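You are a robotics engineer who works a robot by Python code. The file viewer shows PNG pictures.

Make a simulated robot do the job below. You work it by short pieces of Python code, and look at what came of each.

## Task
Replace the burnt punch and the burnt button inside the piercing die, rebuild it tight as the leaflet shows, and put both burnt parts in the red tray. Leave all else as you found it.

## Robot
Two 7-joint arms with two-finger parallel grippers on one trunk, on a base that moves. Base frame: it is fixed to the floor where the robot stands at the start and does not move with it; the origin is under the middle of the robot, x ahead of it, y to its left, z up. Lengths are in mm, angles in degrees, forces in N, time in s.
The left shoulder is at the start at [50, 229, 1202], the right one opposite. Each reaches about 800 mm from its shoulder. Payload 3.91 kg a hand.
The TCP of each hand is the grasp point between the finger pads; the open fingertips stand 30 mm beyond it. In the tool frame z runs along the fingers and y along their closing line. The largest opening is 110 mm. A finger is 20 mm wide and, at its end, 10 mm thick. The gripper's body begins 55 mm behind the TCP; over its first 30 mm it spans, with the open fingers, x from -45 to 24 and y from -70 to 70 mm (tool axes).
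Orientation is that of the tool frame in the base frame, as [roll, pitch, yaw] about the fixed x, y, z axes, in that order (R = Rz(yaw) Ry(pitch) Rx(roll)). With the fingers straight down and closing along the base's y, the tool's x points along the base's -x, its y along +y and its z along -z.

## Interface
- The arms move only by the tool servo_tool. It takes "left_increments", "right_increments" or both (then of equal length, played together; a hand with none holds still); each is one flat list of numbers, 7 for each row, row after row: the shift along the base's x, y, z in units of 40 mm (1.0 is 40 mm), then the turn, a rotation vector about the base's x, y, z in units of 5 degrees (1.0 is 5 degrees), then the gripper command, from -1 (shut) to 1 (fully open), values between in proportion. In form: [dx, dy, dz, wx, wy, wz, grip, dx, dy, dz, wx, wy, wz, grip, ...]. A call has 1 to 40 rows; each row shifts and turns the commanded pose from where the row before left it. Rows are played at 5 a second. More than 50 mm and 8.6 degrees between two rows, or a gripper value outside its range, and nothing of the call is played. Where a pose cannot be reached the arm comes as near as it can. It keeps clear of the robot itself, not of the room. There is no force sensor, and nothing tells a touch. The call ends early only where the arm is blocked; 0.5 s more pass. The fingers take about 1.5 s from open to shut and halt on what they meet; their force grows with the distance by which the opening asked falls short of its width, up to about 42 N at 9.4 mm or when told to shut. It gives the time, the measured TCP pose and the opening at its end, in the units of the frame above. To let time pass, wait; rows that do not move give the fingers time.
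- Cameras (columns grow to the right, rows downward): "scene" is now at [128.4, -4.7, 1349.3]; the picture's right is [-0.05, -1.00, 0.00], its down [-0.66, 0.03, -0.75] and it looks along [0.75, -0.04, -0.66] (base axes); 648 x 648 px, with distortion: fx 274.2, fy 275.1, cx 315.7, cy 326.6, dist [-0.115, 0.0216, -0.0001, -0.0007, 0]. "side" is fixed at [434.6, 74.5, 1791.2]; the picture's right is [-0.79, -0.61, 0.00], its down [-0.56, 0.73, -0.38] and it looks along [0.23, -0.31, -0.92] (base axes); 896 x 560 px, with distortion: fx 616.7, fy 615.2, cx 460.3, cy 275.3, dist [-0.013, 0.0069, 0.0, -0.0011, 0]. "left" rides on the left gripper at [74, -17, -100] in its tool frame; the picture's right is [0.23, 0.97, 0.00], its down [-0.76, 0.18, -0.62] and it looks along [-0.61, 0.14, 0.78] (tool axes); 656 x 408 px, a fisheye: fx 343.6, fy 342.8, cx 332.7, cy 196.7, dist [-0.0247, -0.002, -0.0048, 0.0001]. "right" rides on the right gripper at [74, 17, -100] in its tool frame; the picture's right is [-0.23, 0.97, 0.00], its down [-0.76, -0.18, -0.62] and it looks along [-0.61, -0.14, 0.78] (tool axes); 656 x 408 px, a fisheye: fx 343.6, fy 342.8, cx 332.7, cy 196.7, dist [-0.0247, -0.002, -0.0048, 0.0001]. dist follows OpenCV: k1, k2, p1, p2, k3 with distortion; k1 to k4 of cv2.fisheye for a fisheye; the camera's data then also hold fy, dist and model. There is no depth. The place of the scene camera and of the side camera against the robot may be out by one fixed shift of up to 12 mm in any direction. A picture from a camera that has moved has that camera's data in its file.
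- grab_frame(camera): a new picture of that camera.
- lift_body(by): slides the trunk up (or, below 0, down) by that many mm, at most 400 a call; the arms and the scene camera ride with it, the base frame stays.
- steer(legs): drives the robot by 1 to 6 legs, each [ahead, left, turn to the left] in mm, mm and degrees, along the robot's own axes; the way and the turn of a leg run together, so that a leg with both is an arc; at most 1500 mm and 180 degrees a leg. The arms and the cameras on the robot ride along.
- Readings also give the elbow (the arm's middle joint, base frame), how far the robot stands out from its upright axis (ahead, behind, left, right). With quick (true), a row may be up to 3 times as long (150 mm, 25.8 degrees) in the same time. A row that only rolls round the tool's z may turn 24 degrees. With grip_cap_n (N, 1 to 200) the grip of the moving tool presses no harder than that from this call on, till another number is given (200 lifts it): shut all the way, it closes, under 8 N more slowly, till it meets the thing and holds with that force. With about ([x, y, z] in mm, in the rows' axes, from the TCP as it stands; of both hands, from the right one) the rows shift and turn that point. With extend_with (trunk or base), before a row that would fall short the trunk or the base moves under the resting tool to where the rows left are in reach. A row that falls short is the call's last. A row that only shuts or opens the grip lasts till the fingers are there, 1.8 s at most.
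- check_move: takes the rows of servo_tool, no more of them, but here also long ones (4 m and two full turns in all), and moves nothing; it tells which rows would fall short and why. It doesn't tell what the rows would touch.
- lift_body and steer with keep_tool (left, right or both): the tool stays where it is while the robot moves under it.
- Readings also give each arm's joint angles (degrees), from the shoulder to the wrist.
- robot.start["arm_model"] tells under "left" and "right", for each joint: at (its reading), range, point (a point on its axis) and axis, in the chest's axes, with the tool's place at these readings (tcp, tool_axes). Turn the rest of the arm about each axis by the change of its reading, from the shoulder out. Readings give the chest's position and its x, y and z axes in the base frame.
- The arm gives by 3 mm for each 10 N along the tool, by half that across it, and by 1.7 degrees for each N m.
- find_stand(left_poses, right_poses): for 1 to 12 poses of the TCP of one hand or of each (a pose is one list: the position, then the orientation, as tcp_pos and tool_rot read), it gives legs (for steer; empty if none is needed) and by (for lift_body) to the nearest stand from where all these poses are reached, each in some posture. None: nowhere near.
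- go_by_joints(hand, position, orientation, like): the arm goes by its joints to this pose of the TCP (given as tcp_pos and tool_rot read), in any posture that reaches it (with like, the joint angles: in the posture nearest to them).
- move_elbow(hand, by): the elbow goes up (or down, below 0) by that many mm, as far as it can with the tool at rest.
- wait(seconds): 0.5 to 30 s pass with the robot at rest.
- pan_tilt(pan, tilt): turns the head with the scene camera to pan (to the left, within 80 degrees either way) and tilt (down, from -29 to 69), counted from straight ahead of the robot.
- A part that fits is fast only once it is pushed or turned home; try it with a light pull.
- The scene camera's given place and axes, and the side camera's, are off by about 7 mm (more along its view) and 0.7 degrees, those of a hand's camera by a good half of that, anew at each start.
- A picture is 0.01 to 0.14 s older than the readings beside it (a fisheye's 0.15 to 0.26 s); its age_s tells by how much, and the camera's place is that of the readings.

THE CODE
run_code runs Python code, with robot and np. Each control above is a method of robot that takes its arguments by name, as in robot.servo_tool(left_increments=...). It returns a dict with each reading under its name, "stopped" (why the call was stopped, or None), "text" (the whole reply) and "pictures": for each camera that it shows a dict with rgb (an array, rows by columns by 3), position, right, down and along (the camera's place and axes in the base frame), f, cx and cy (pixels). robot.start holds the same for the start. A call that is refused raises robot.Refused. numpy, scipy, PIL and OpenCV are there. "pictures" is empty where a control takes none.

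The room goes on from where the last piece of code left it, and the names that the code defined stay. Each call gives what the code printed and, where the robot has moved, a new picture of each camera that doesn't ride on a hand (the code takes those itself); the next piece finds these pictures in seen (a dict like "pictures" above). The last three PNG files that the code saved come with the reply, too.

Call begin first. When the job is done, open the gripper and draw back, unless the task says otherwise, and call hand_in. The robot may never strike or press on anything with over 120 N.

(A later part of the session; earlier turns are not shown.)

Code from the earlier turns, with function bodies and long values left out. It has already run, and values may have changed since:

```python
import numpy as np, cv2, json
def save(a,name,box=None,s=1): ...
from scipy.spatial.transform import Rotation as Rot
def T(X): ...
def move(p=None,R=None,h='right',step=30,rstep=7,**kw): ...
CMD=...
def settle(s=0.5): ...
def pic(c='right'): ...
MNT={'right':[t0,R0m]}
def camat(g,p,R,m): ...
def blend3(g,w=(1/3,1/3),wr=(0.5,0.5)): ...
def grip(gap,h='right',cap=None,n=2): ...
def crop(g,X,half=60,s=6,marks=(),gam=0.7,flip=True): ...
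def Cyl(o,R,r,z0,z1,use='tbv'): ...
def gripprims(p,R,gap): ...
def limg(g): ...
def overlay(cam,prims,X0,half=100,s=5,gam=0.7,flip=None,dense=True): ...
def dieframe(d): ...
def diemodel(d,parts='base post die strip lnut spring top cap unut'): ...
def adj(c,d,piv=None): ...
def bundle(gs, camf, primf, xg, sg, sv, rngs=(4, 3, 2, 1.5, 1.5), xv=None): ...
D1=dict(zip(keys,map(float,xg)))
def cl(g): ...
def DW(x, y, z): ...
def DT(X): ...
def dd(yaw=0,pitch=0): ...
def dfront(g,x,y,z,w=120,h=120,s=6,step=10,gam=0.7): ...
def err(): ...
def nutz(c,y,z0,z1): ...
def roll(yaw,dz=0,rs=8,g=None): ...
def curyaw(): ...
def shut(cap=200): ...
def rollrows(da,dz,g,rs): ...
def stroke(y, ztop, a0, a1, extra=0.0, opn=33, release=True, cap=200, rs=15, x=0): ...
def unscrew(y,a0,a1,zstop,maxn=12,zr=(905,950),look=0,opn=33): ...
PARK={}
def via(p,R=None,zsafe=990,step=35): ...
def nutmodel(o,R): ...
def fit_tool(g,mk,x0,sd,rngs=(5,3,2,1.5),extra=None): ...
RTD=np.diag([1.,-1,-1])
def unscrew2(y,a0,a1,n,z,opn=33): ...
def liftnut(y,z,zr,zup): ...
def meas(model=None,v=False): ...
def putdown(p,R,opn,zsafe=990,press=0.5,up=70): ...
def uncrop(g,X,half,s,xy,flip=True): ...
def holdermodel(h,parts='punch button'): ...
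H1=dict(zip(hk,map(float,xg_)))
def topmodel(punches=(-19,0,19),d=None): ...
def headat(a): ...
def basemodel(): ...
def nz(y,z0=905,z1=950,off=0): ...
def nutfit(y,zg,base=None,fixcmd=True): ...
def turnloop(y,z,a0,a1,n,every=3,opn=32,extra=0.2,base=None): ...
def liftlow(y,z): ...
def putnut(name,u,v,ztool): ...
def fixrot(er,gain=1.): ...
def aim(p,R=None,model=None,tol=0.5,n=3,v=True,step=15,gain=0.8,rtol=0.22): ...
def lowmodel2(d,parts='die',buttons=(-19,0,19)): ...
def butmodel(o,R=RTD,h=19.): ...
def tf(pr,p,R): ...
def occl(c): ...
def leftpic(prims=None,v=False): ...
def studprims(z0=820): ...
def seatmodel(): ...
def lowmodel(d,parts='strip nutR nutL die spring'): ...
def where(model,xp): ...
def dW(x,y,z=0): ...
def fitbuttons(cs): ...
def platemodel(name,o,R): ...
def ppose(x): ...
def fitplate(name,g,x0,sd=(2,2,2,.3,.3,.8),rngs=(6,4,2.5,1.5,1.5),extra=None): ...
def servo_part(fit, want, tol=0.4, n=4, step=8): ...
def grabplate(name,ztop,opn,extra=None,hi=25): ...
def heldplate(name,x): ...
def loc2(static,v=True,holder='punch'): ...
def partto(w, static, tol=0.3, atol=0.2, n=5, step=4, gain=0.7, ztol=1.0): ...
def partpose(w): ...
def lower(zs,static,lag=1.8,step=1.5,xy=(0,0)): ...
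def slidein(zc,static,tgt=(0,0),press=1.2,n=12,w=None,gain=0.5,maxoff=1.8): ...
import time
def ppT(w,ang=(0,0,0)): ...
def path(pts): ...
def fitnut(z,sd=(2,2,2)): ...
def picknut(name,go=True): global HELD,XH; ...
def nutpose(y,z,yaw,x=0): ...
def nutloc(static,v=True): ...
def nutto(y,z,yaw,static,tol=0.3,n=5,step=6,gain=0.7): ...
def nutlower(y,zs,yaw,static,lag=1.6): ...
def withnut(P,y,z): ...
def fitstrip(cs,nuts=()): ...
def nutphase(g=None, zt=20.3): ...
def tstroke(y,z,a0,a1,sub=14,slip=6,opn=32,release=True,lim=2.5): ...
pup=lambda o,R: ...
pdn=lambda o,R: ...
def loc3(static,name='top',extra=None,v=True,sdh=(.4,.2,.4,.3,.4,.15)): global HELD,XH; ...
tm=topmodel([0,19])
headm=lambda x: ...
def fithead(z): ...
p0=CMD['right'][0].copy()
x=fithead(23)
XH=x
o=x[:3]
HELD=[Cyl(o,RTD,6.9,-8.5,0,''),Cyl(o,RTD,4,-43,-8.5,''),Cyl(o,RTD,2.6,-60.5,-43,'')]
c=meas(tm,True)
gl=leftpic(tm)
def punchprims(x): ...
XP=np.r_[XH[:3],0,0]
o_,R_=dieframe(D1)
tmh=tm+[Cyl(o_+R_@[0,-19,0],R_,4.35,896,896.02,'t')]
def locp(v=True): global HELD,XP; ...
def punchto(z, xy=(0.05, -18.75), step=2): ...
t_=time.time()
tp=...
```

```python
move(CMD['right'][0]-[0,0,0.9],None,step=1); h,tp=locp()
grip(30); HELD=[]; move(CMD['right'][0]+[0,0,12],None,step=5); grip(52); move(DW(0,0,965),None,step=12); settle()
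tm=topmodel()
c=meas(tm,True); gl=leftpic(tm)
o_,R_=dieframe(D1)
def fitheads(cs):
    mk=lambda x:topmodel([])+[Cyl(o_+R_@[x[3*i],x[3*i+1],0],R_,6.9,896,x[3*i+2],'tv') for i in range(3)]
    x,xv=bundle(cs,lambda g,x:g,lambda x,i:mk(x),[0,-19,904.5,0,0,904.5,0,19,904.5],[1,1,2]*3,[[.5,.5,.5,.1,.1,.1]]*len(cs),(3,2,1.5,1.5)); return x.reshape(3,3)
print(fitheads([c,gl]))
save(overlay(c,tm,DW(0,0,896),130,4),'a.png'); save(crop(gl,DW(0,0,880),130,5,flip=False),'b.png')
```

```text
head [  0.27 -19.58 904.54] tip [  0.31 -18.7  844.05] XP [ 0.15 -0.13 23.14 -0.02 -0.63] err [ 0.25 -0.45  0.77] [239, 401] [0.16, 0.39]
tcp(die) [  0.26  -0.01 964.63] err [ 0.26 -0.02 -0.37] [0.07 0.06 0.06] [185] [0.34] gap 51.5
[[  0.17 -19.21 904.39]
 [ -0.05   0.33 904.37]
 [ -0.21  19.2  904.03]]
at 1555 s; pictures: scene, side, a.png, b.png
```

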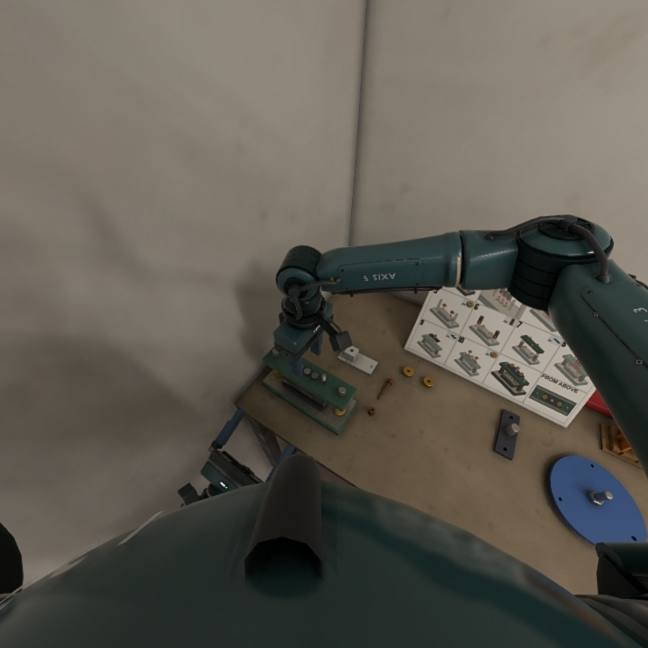

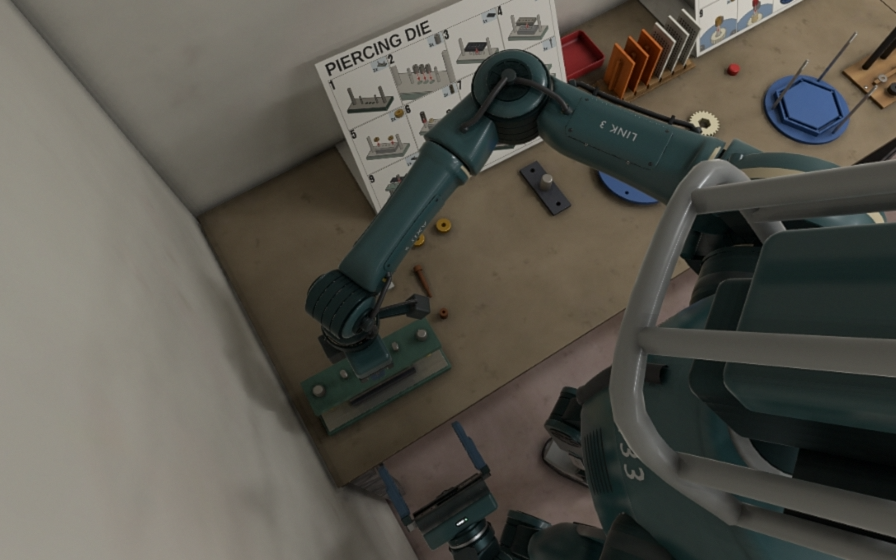

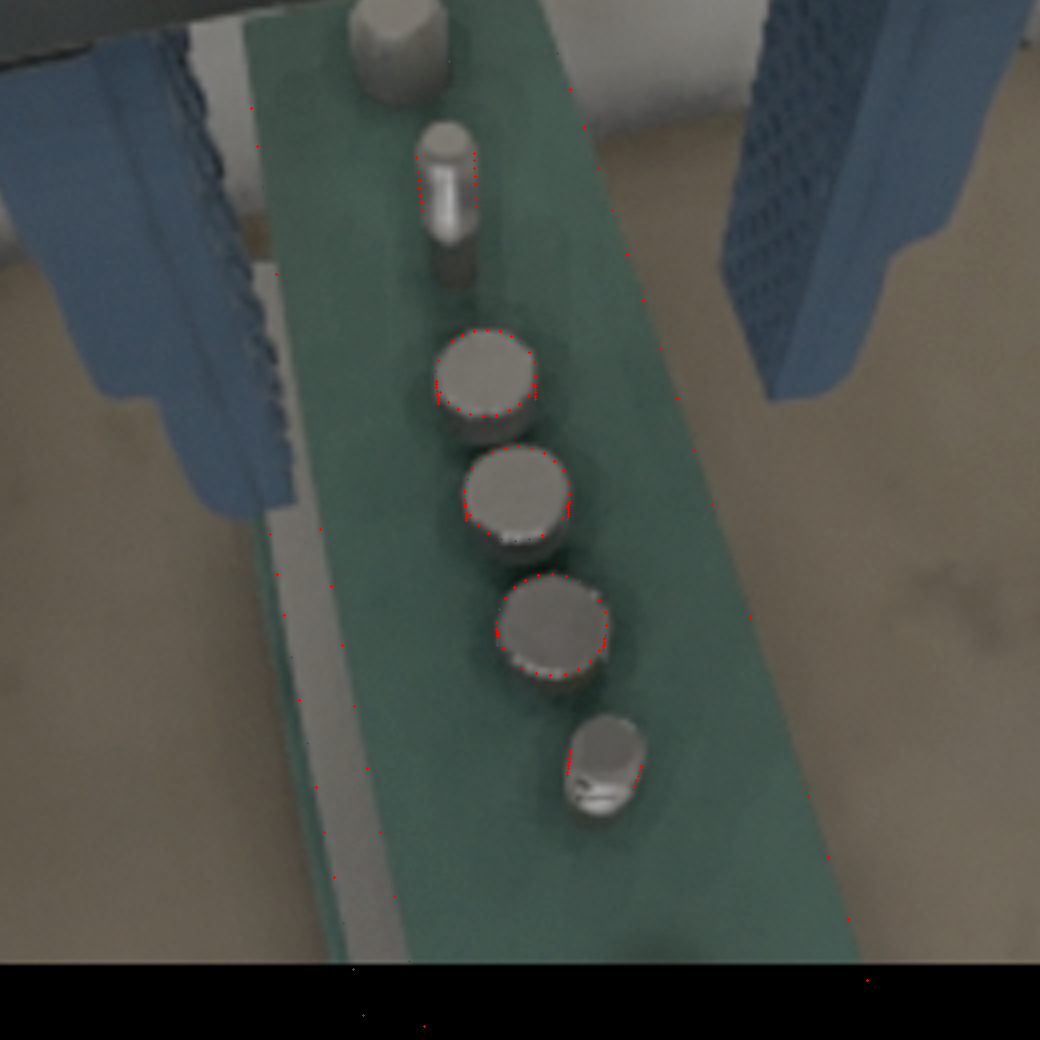

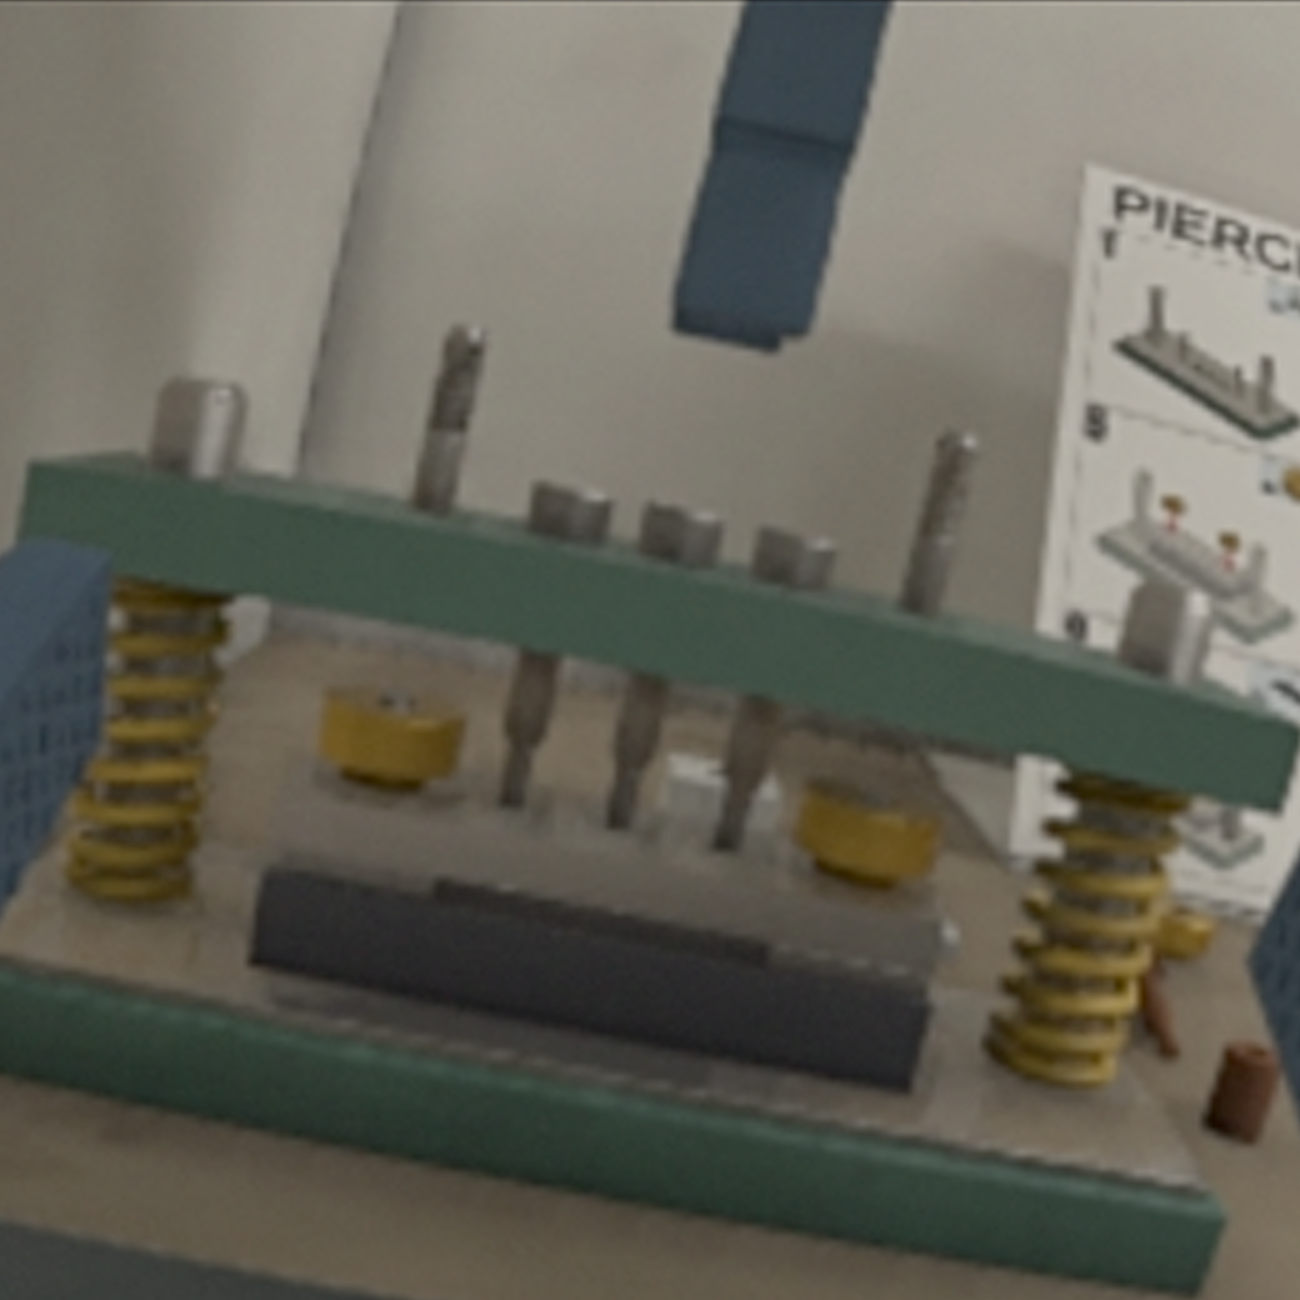

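```python
t_=time.time()
p,R=PARK['cap']; grip(52)
via(p+[0,0,110],R,zsafe=990)
x=grabplate('cap',23.1,52,hi=25)
print(x,time.time()-t_)
save(overlay(fitplate.c,fitplate.m,np.array([10,0,23.]),170,3),'a.png')
```

```text
part in tool [-1.02 -0.18 48.03 -0.01 -0.04 -0.13] [0.26]
  part in tool [-0.18 -0.71 48.14 -0.02 -0.05 -0.2 ] [0.26]
  part in tool [ 0.38 -0.01 48.12 -0.02 -0.04 -0.13] [0.21]
  part in tool [ 0.67  0.37 23.23 -0.02 -0.06 -0.21] [0.29]
  part in tool [ 0.65  0.34 23.56 -0.02 -0.04  0.32] [0.23]
  part in tool [-0.71  0.07 23.44 -0.01 -0.04 -0.16] [0.24]
  part in tool [-0.65  0.12 23.36 -0.03 -0.04 -0.2 ] [0.19]
[-0.65  0.12 23.36 -0.03 -0.04 -0.2 ] 38.07480549812317
at 1571 s; pictures: scene, side, a.png
```

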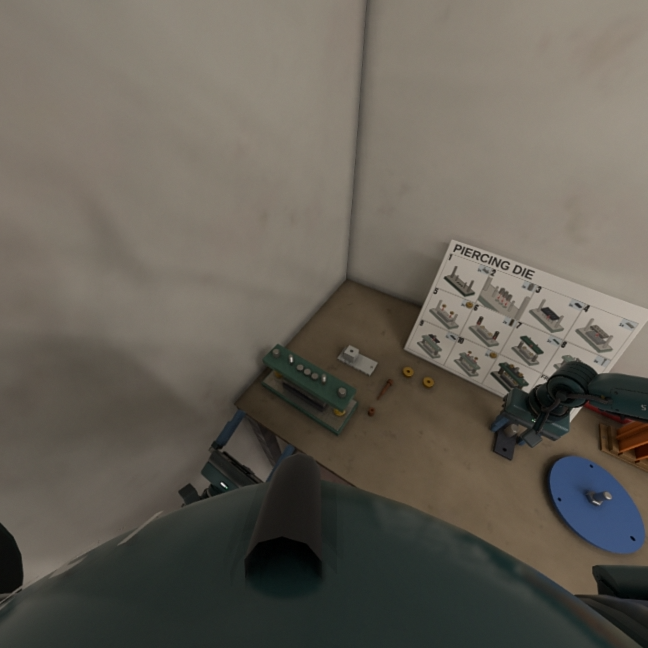

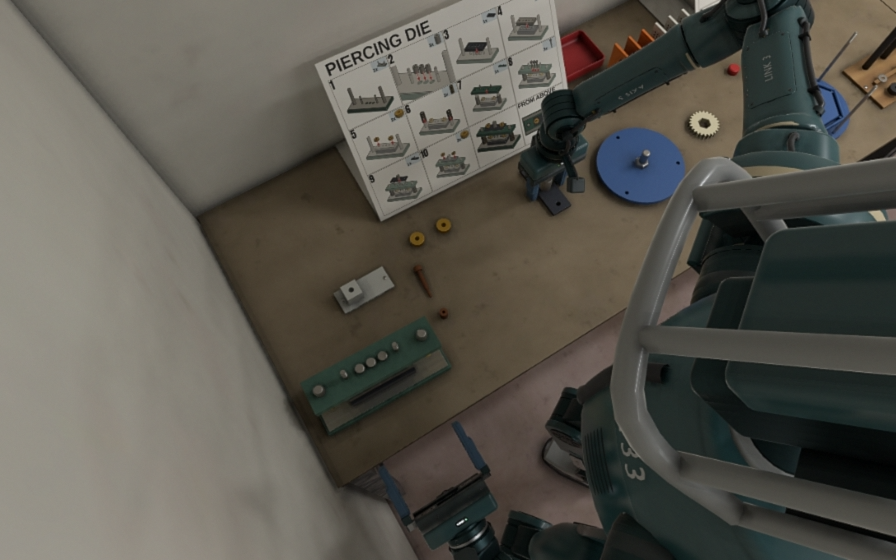

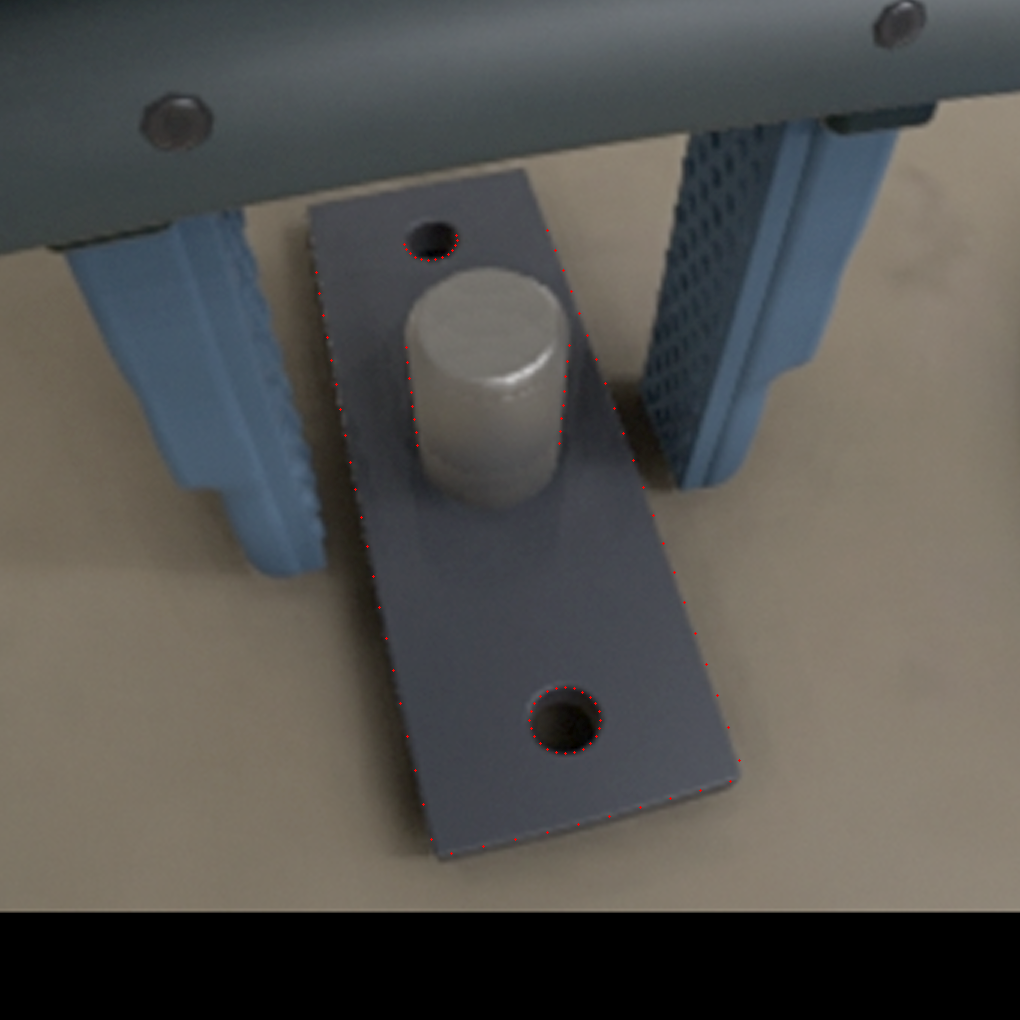

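```python
t_=time.time()
print(shut(200))
move(CMD['right'][0]+[0,0,8],None,step=4); move(CMD['right'][0]+[0,0,60],None,step=20); settle()
XH=fitplate('cap',pic(),[-0.6,0,23.3,0,0,0],sd=(2,2,1,.3,.3,.8)); print(XH,bundle.med); HELD=heldplate('cap',XH)
p,Rt=partpose((0,0,972)); via(p,Rt,zsafe=995,step=25); settle()
XH=fitplate('cap',pic(),XH,sd=(1,1,1,.3,.3,.8)); print(XH,bundle.med); HELD=heldplate('cap',XH)
p,Rt=partpose((0,0.1,950)); move(p,Rt,step=8); w,a=loc3(tm,'cap')
CMD['right'][0]=CMD['right'][0]+0.7*loc2.e
p,Rt=partpose((0,0.1,940)); move(p,Rt,step=4); w,a=loc3(tm,'cap')
save(overlay(loc2.l,loc2.pl,DW(0,0,915),110,5),'a.png'); print(time.time()-t_)
```

```text
39.4
[-0.83  0.03 24.29 -0.02  0.   -0.04] [0.28]
[-1.08 -0.03 24.59 -0.03 -0.03 -0.04] [0.2]
part [  0.98   0.32 951.32] ang [ 0.19 -0.05  0.06] err [1.08 0.13 0.89] XH [-1.12  0.   24.15  0.16 -0.16 -0.03] n [242, 516] [0.17, 0.37] sd [0.22 0.21 0.24]
part [ -0.18   0.5  940.62] ang [ 0.19 -0.19  0.02] err [-0.17  0.42  0.61] XH [-1.01  0.01 24.15  0.32 -0.15 -0.02] n [241, 508] [0.18, 0.37] sd [0.2  0.22 0.23]
32.49914264678955
at 1584 s; pictures: scene, side, a.png
```

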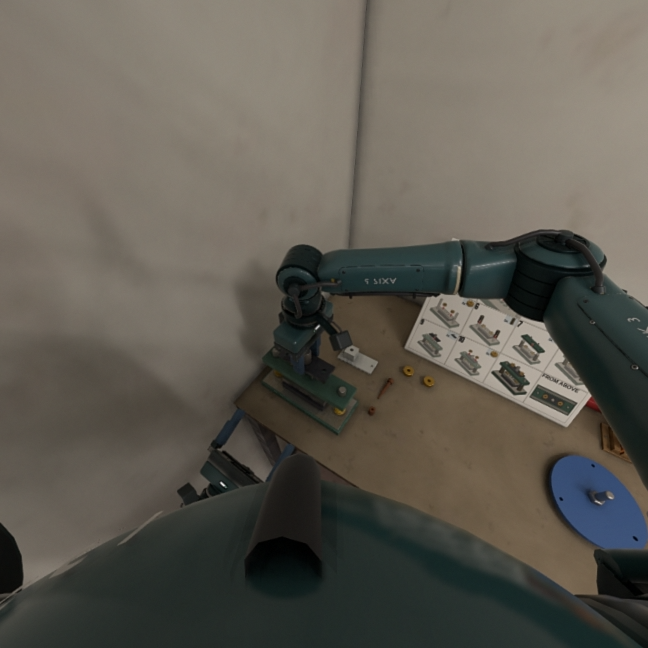

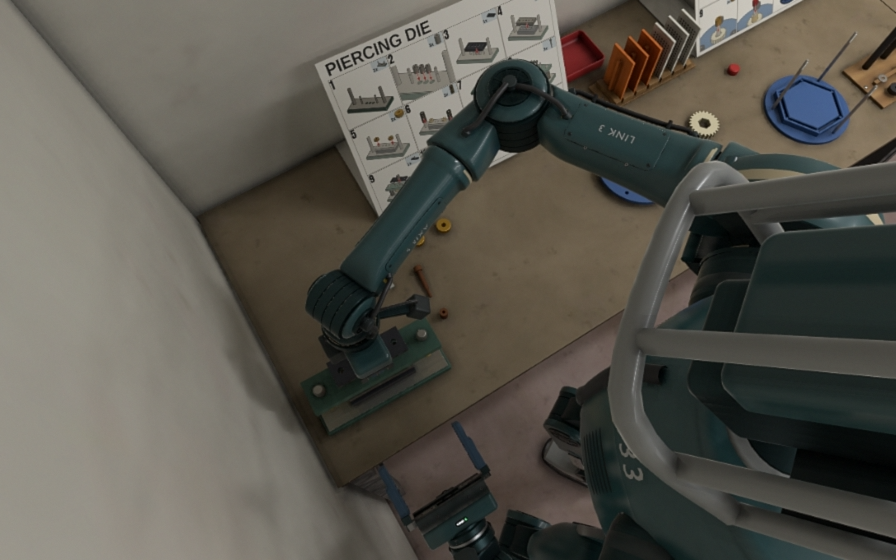

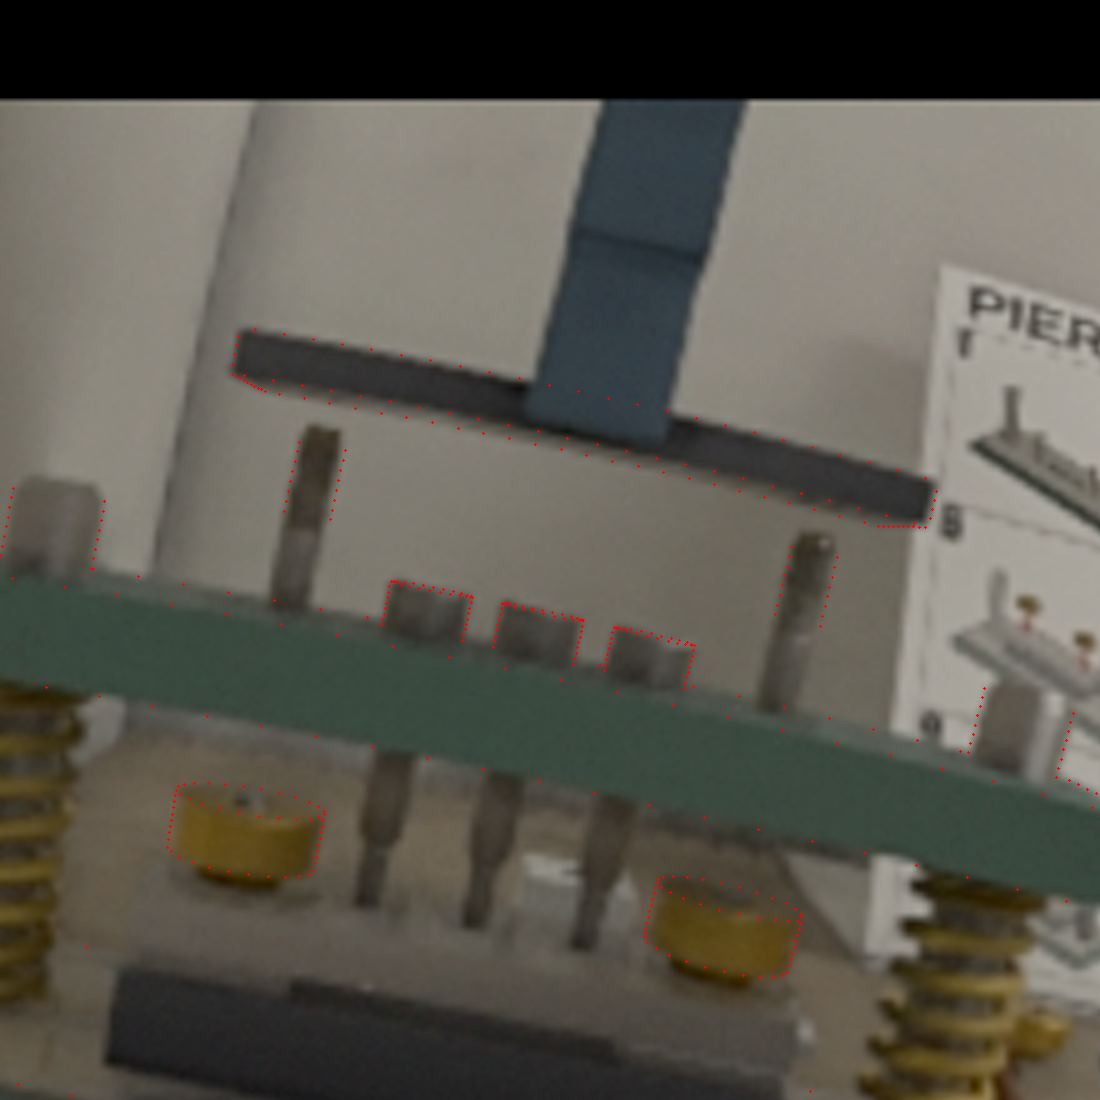

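```python
t_=time.time()
CMD['right'][0]=CMD['right'][0]+0.4*loc2.e
ok=True
for z in (936.5,933,929,922,915,912.3):
    p,Rt=partpose((0,0.2,z)); move(p,Rt,step=1.5); w,a=loc3(tm,'cap',sdh=(.3,.1,.3,.1,.3,.1))
    if w[2]-z>2 or abs(a[0])>1: print('held up'); ok=False; break
    if z>935 and np.abs(w[:2]-[0,.2]).max()>0.6: CMD['right'][0]=CMD['right'][0]+0.5*loc2.e*[1,1,0]
save(overlay(loc2.l,loc2.pl,DW(0,0,905),110,5),'a.png'); print(time.time()-t_)
```

```text
part [ -0.05  -0.61 937.17] ang [-0.1   0.2  -0.01] err [-0.   -0.84  0.54] XH [-1.1  -0.   24.02  0.33 -0.19 -0.02] n [242, 503] [0.18, 0.4] sd [0.2  0.22 0.2 ]
part [  0.03  -0.22 933.19] ang [-0.    0.16 -0.04] err [ 0.1  -0.31  0.17] XH [-1.03  0.01 24.    0.34 -0.28  0.  ] n [244, 520] [0.18, 0.42] sd [0.19 0.22 0.2 ]
part [  0.26  -0.12 928.99] ang [-0.09  0.13 -0.06] err [ 0.32 -0.33 -0.03] XH [-1.03  0.02 23.98  0.37 -0.19  0.02] n [243, 512] [0.18, 0.36] sd [0.19 0.22 0.2 ]
part [ -0.16  -0.08 922.7 ] ang [-0.15  0.17 -0.03] err [-0.12 -0.45  0.66] XH [-1.24  0.01 23.94  0.34 -0.14  0.  ] n [237, 498] [0.17, 0.31] sd [0.17 0.19 0.19]
part [ -0.51   0.21 915.58] ang [-0.16  0.09 -0.05] err [-0.53  0.03  0.42] XH [-1.31 -0.04 23.78  0.31 -0.14  0.02] n [248, 499] [0.15, 0.33] sd [0.15 0.15 0.19]
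part [ -0.4    0.21 912.75] ang [-0.15  0.16 -0.04] err [-0.39  0.05  0.35] XH [-1.31 -0.08 23.67  0.27 -0.1   0.03] n [251, 470] [0.16, 0.38] sd [0.15 0.14 0.19]
41.27260136604309
at 1594 s; pictures: scene, side, a.png
```

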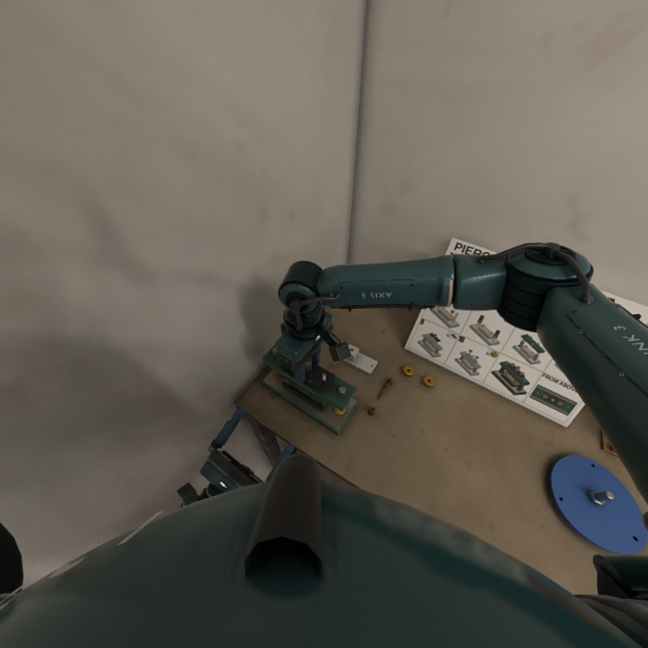

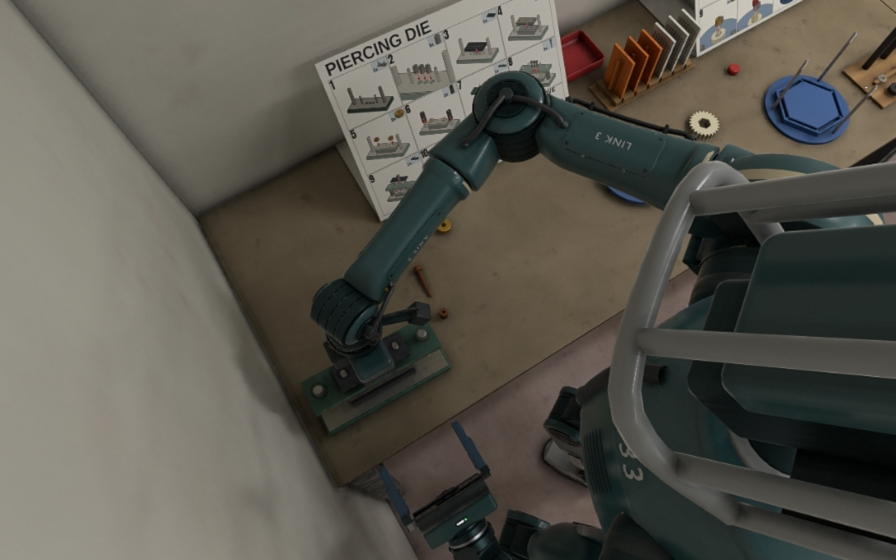

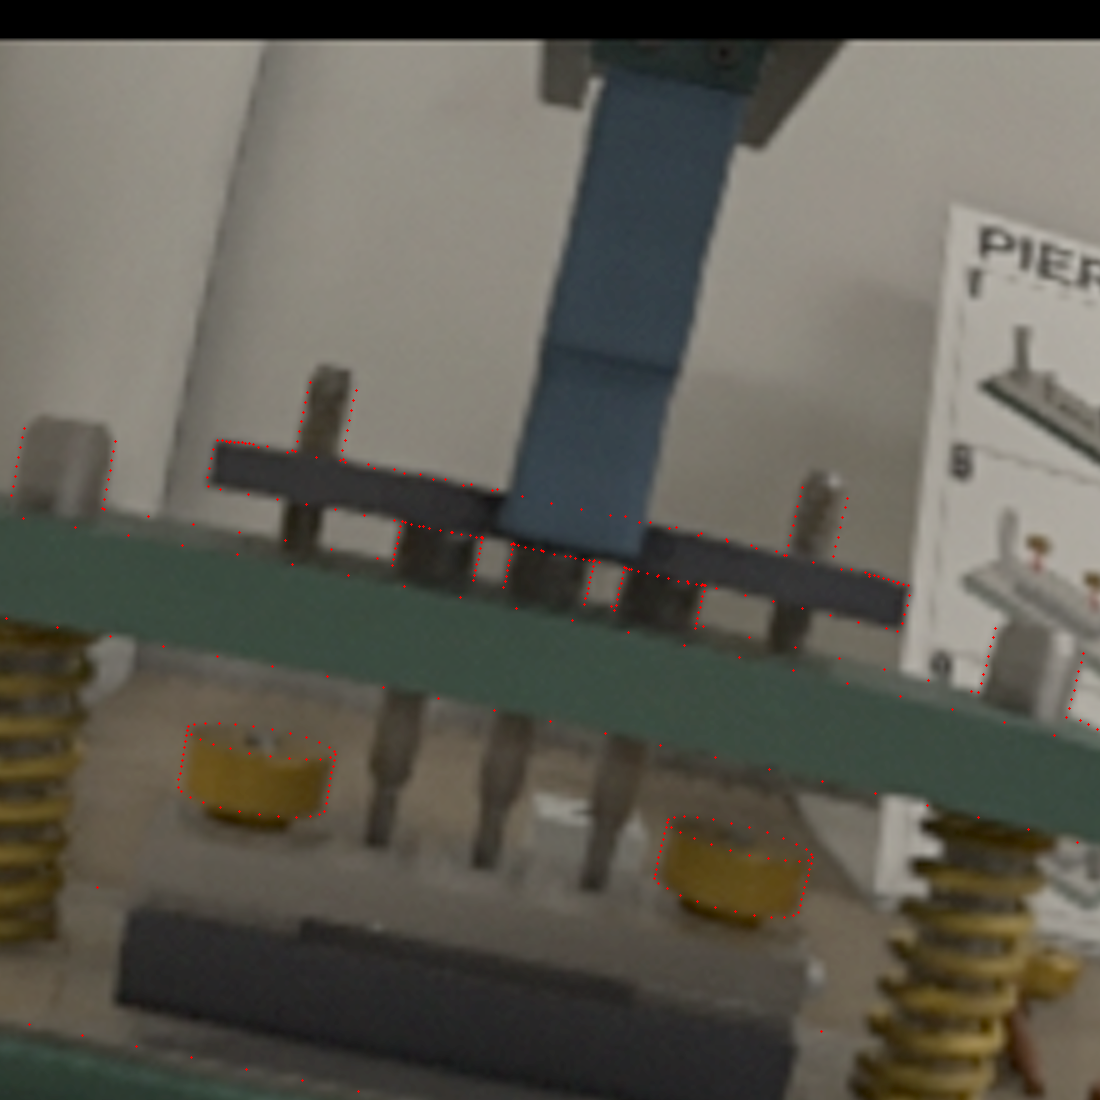

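```python
t_=time.time()
move(CMD['right'][0]-[0,0,1.0],None,step=1); settle(); print(err())
grip(52); HELD=[]; move(CMD['right'][0]+[0,0,50],None,step=12); settle()
o_,R_=dieframe(D1)
def capmodel(nuts=(),studs=(-42,42)):
    P=diemodel(D1,'base post die strip lnut spring top cap')
    for p in P:
        if p['k']=='box' and abs(p['hi'][2]-D1['zd'])<.1: p['use']=''
    for y in (-19,0,19): P.append(Cyl(o_+R_@[0,y,0],R_,6.9,896,904.5,'v'))
    for y in studs: P+=[Cyl(o_+R_@[0,y,0],R_,3.9,912,926,'v'),Cyl(o_+R_@[0,y,0],R_,3.0,926,927.5,'t')]
    for y,z in nuts: P.append(Cyl(o_+R_@[0,y,0],R_,12.75,z-9.6,z))
    return P
cm=capmodel()
c=meas(cm,True); gl=leftpic(cm); save(overlay(gl,cm,DW(0,0,905),110,5),'a.png')
picknut('nutTL')
p,Rt=nutpose(42,975,92); via(p,Rt,zsafe=1000,step=25)
p,Rt=nutpose(42,960,92); move(p,Rt,step=8)
w=nutto(42,946,92,cm,tol=0.45,gain=0.6,n=4)
save(overlay(loc2.l,loc2.pl,DW(0,42,925),70,6),'b.png'); print(time.time()-t_)
```

```text
('e', array([0.31, 1.11, 1.82]), array([-0.05,  0.19, -0.11]), 'gap', 39.4)
tcp(die) [ -0.04  -1.46 984.13] err [-0.14 -0.41 -0.95] [-0.04  0.17 -0.06] [260] [0.5] gap 52.4
  part in tool [ 0.25  1.44 40.33  0.    0.    0.  ] [0.22]
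  part in tool [ 0.34 -0.07 38.48  0.    0.    0.  ] [0.26]
  part in tool [ 0.85  1.1  19.98  0.    0.    0.  ] [0.26]
  part in tool [-0.2  -0.6  20.38  0.    0.    0.  ] [0.34]
  part in tool [-0.14 -0.59 20.31  0.    0.    0.  ] [0.33]
  part in tool [ 0.37  0.25 20.37  0.    0.    0.  ] [0.21]
gap 24.8
in hand [-0.28 -0.23 22.57  0.    0.    0.  ] [0.23]
nut [ -0.62  41.7  946.36] err [-0.52 -0.23  0.36] [-0.12  0.28  0.15] n [201, 525] [0.14, 0.41]
nut [ -0.58  41.61 946.18] err [-0.58 -0.4   0.18] [ 0.07  0.05 -0.21] n [193, 521] [0.13, 0.38]
nut [ -0.7   41.65 946.14] err [-0.69 -0.36  0.14] [ 0.08  0.06 -0.2 ] n [198, 522] [0.12, 0.37]
nut [  0.15  42.27 946.08] err [0.17 0.23 0.08] [ 0.09  0.05 -0.23] n [189, 527] [0.12, 0.42]
71.77109408378601
at 1624 s; pictures: scene, side, a.png, b.png
```

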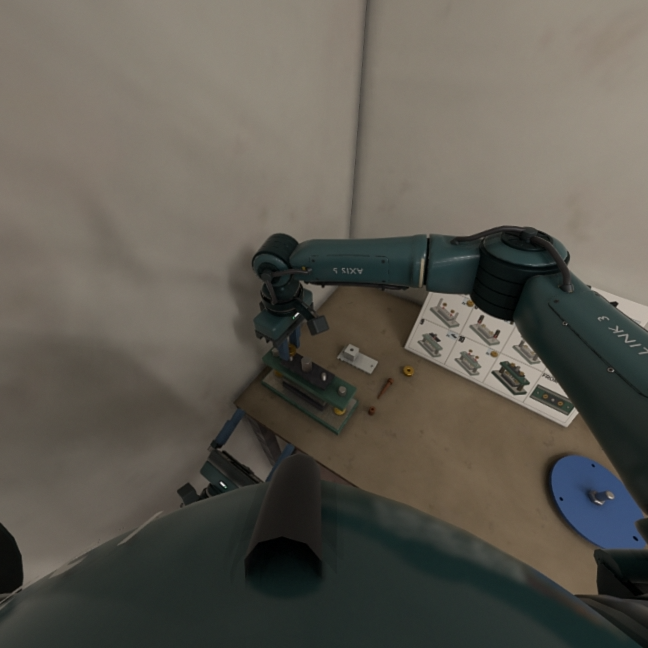

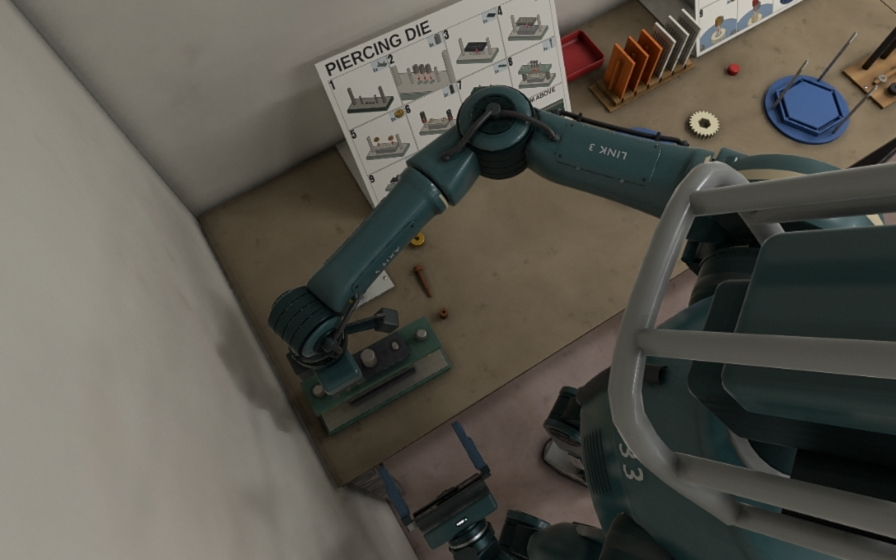

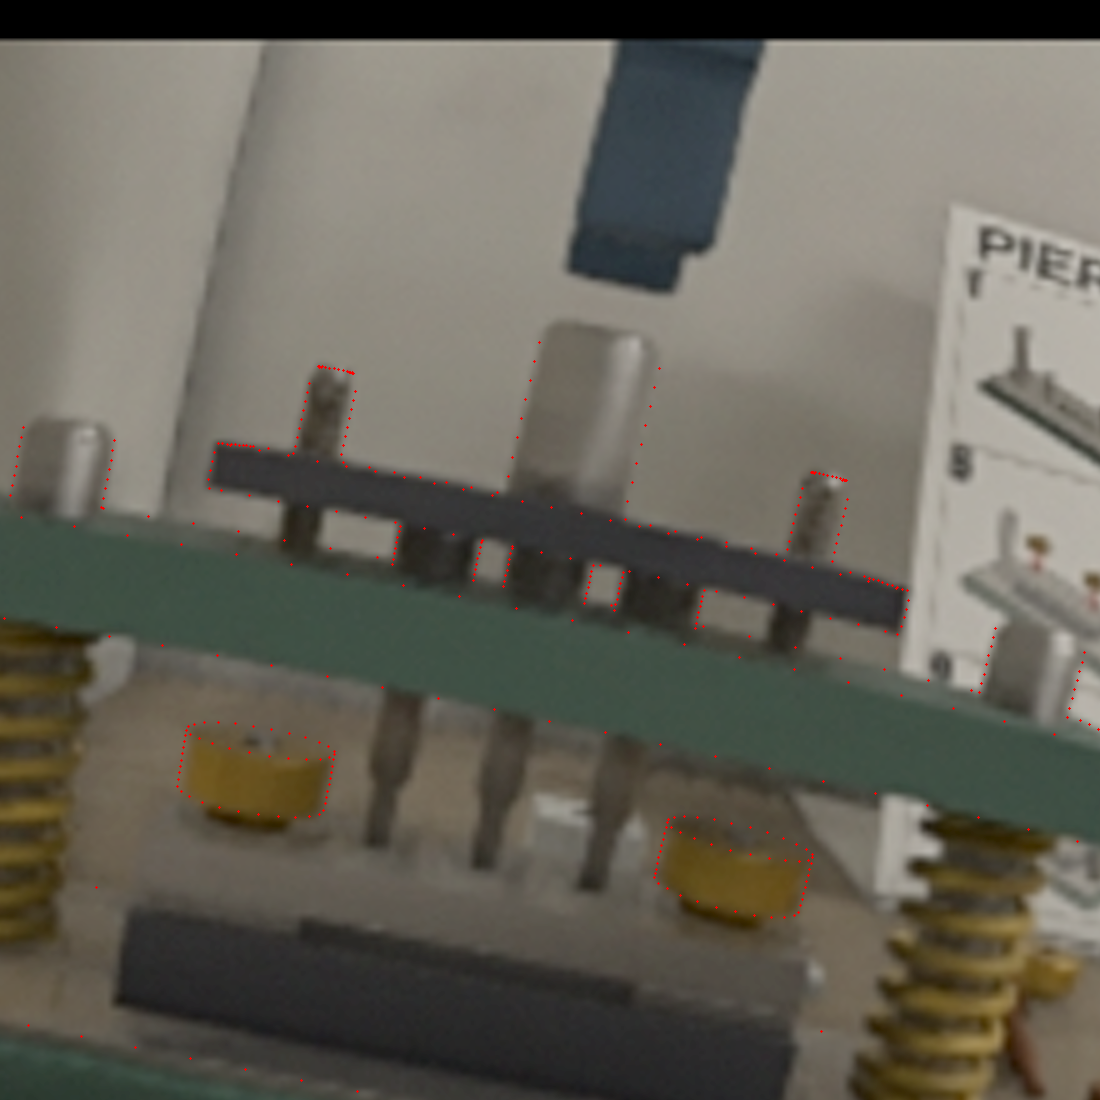

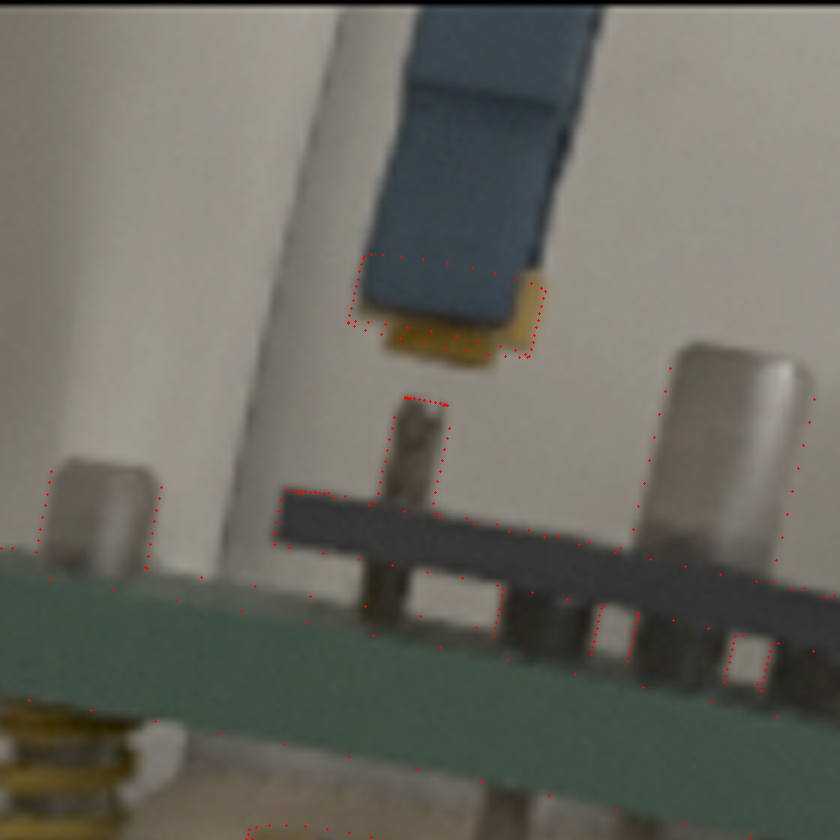

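```python
t_=time.time()
ok,w=nutlower(42,[943.5,940,936.5,933,930.5],92,cm,lag=2.0)
x=fitnut(22); print(x, loc2.c['tp'][2]-x[2])
save(overlay(loc2.l,loc2.pl,DW(0,42,925),70,6),'b.png'); print(time.time()-t_)
```

```text
nut [  0.09  42.36 943.75] err [0.14 0.33 0.25] [ 0.08  0.11 -0.22] n [191, 517] [0.15, 0.39]
nut [ -0.09  42.37 939.49] err [-0.08  0.36 -0.51] [ 0.02  0.02 -0.17] n [193, 524] [0.14, 0.41]
nut [ -0.23  42.93 936.1 ] err [-0.19  0.91 -0.4 ] [ 0.06  0.05 -0.16] n [191, 505] [0.16, 0.41]
nut [  0.47  42.25 932.84] err [ 0.5   0.24 -0.16] [-0.    0.07 -0.13] n [193, 498] [0.14, 0.39]
nut [  0.4   42.95 929.72] err [ 0.38  1.   -0.78] [-0.14 -0.13 -0.15] n [192, 487] [0.13, 0.38]
[ 0.92  0.07 20.8   0.    0.    0.  ] 931.4911578188842
36.3332200050354
at 1631 s; pictures: scene, side, b.png
```

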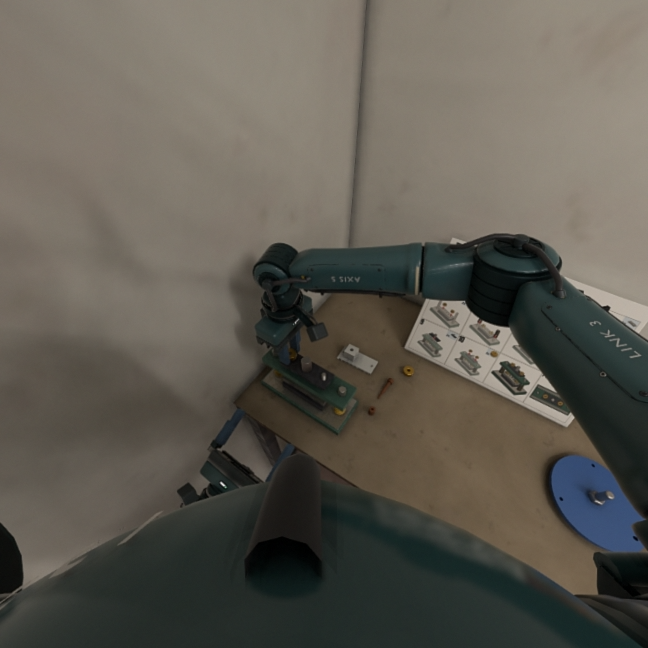

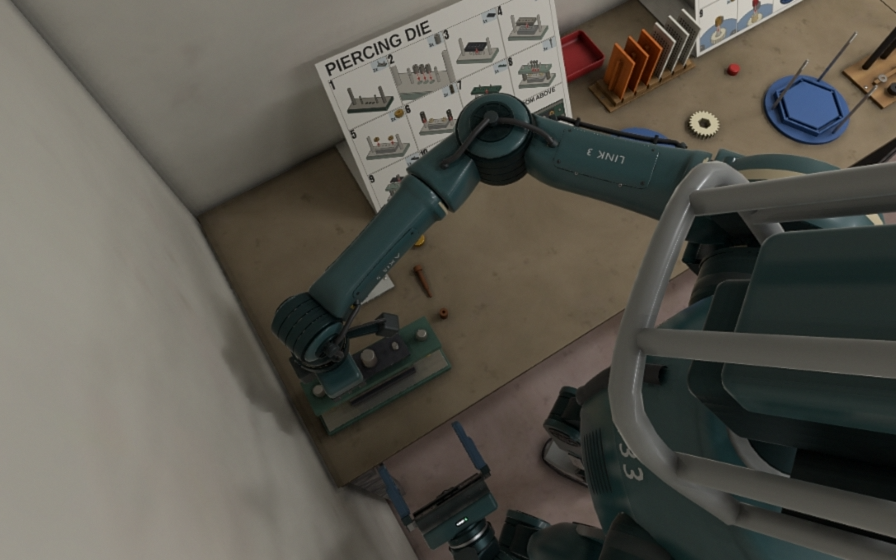

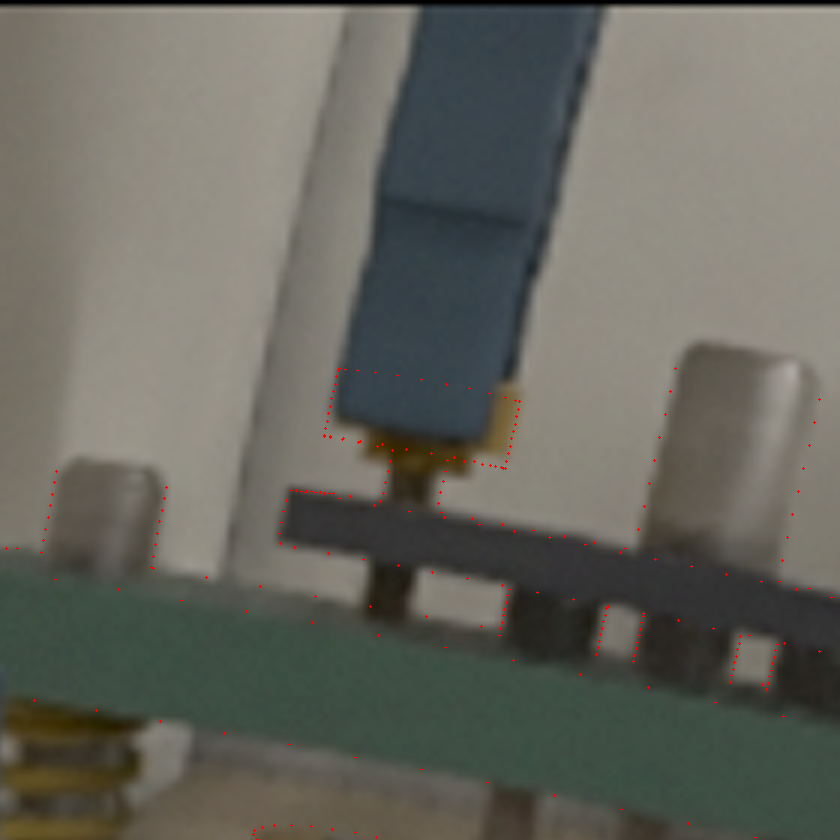

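```python
t_=time.time()
roll(-20,dz=-0.5,rs=12); print(err()); grip(33); HELD=[]
cmL=capmodel(studs=(-42,))
roll(92,rs=22); z=nutfit(42,931.1,cmL); print(z,T(nutfit.e))
z=turnloop(42,z,92,-20,3,every=3,opn=33,extra=-0.3,base=cmL)
z=turnloop(42,z,92,-20,8,every=4,opn=33,extra=0,base=cmL); zTL=z
save(overlay(nutfit.c,nutfit.m,DW(0,42,927),100,5),'a.png')
```

```text
('e', array([ 0.49,  1.42, -0.87]), array([-0.34,  0.24,  0.01]), 'gap', 24.8)
931.2857249345443 [ 0.4   0.69 -1.07]
2 exp 930.12 seen 929.89 aim err [-0.23  0.33 -0.33] gap 22.9 rot -0.2 45
3 exp 928.45 seen 928.3 aim err [0.2  0.19 0.57] gap 23.1 rot -0.2 101
7 exp 926.82 seen 926.82 aim err [-0.93 -0.18  2.33] gap 23.1 rot -0.3 155
at 1694 s; pictures: scene, side, a.png
```

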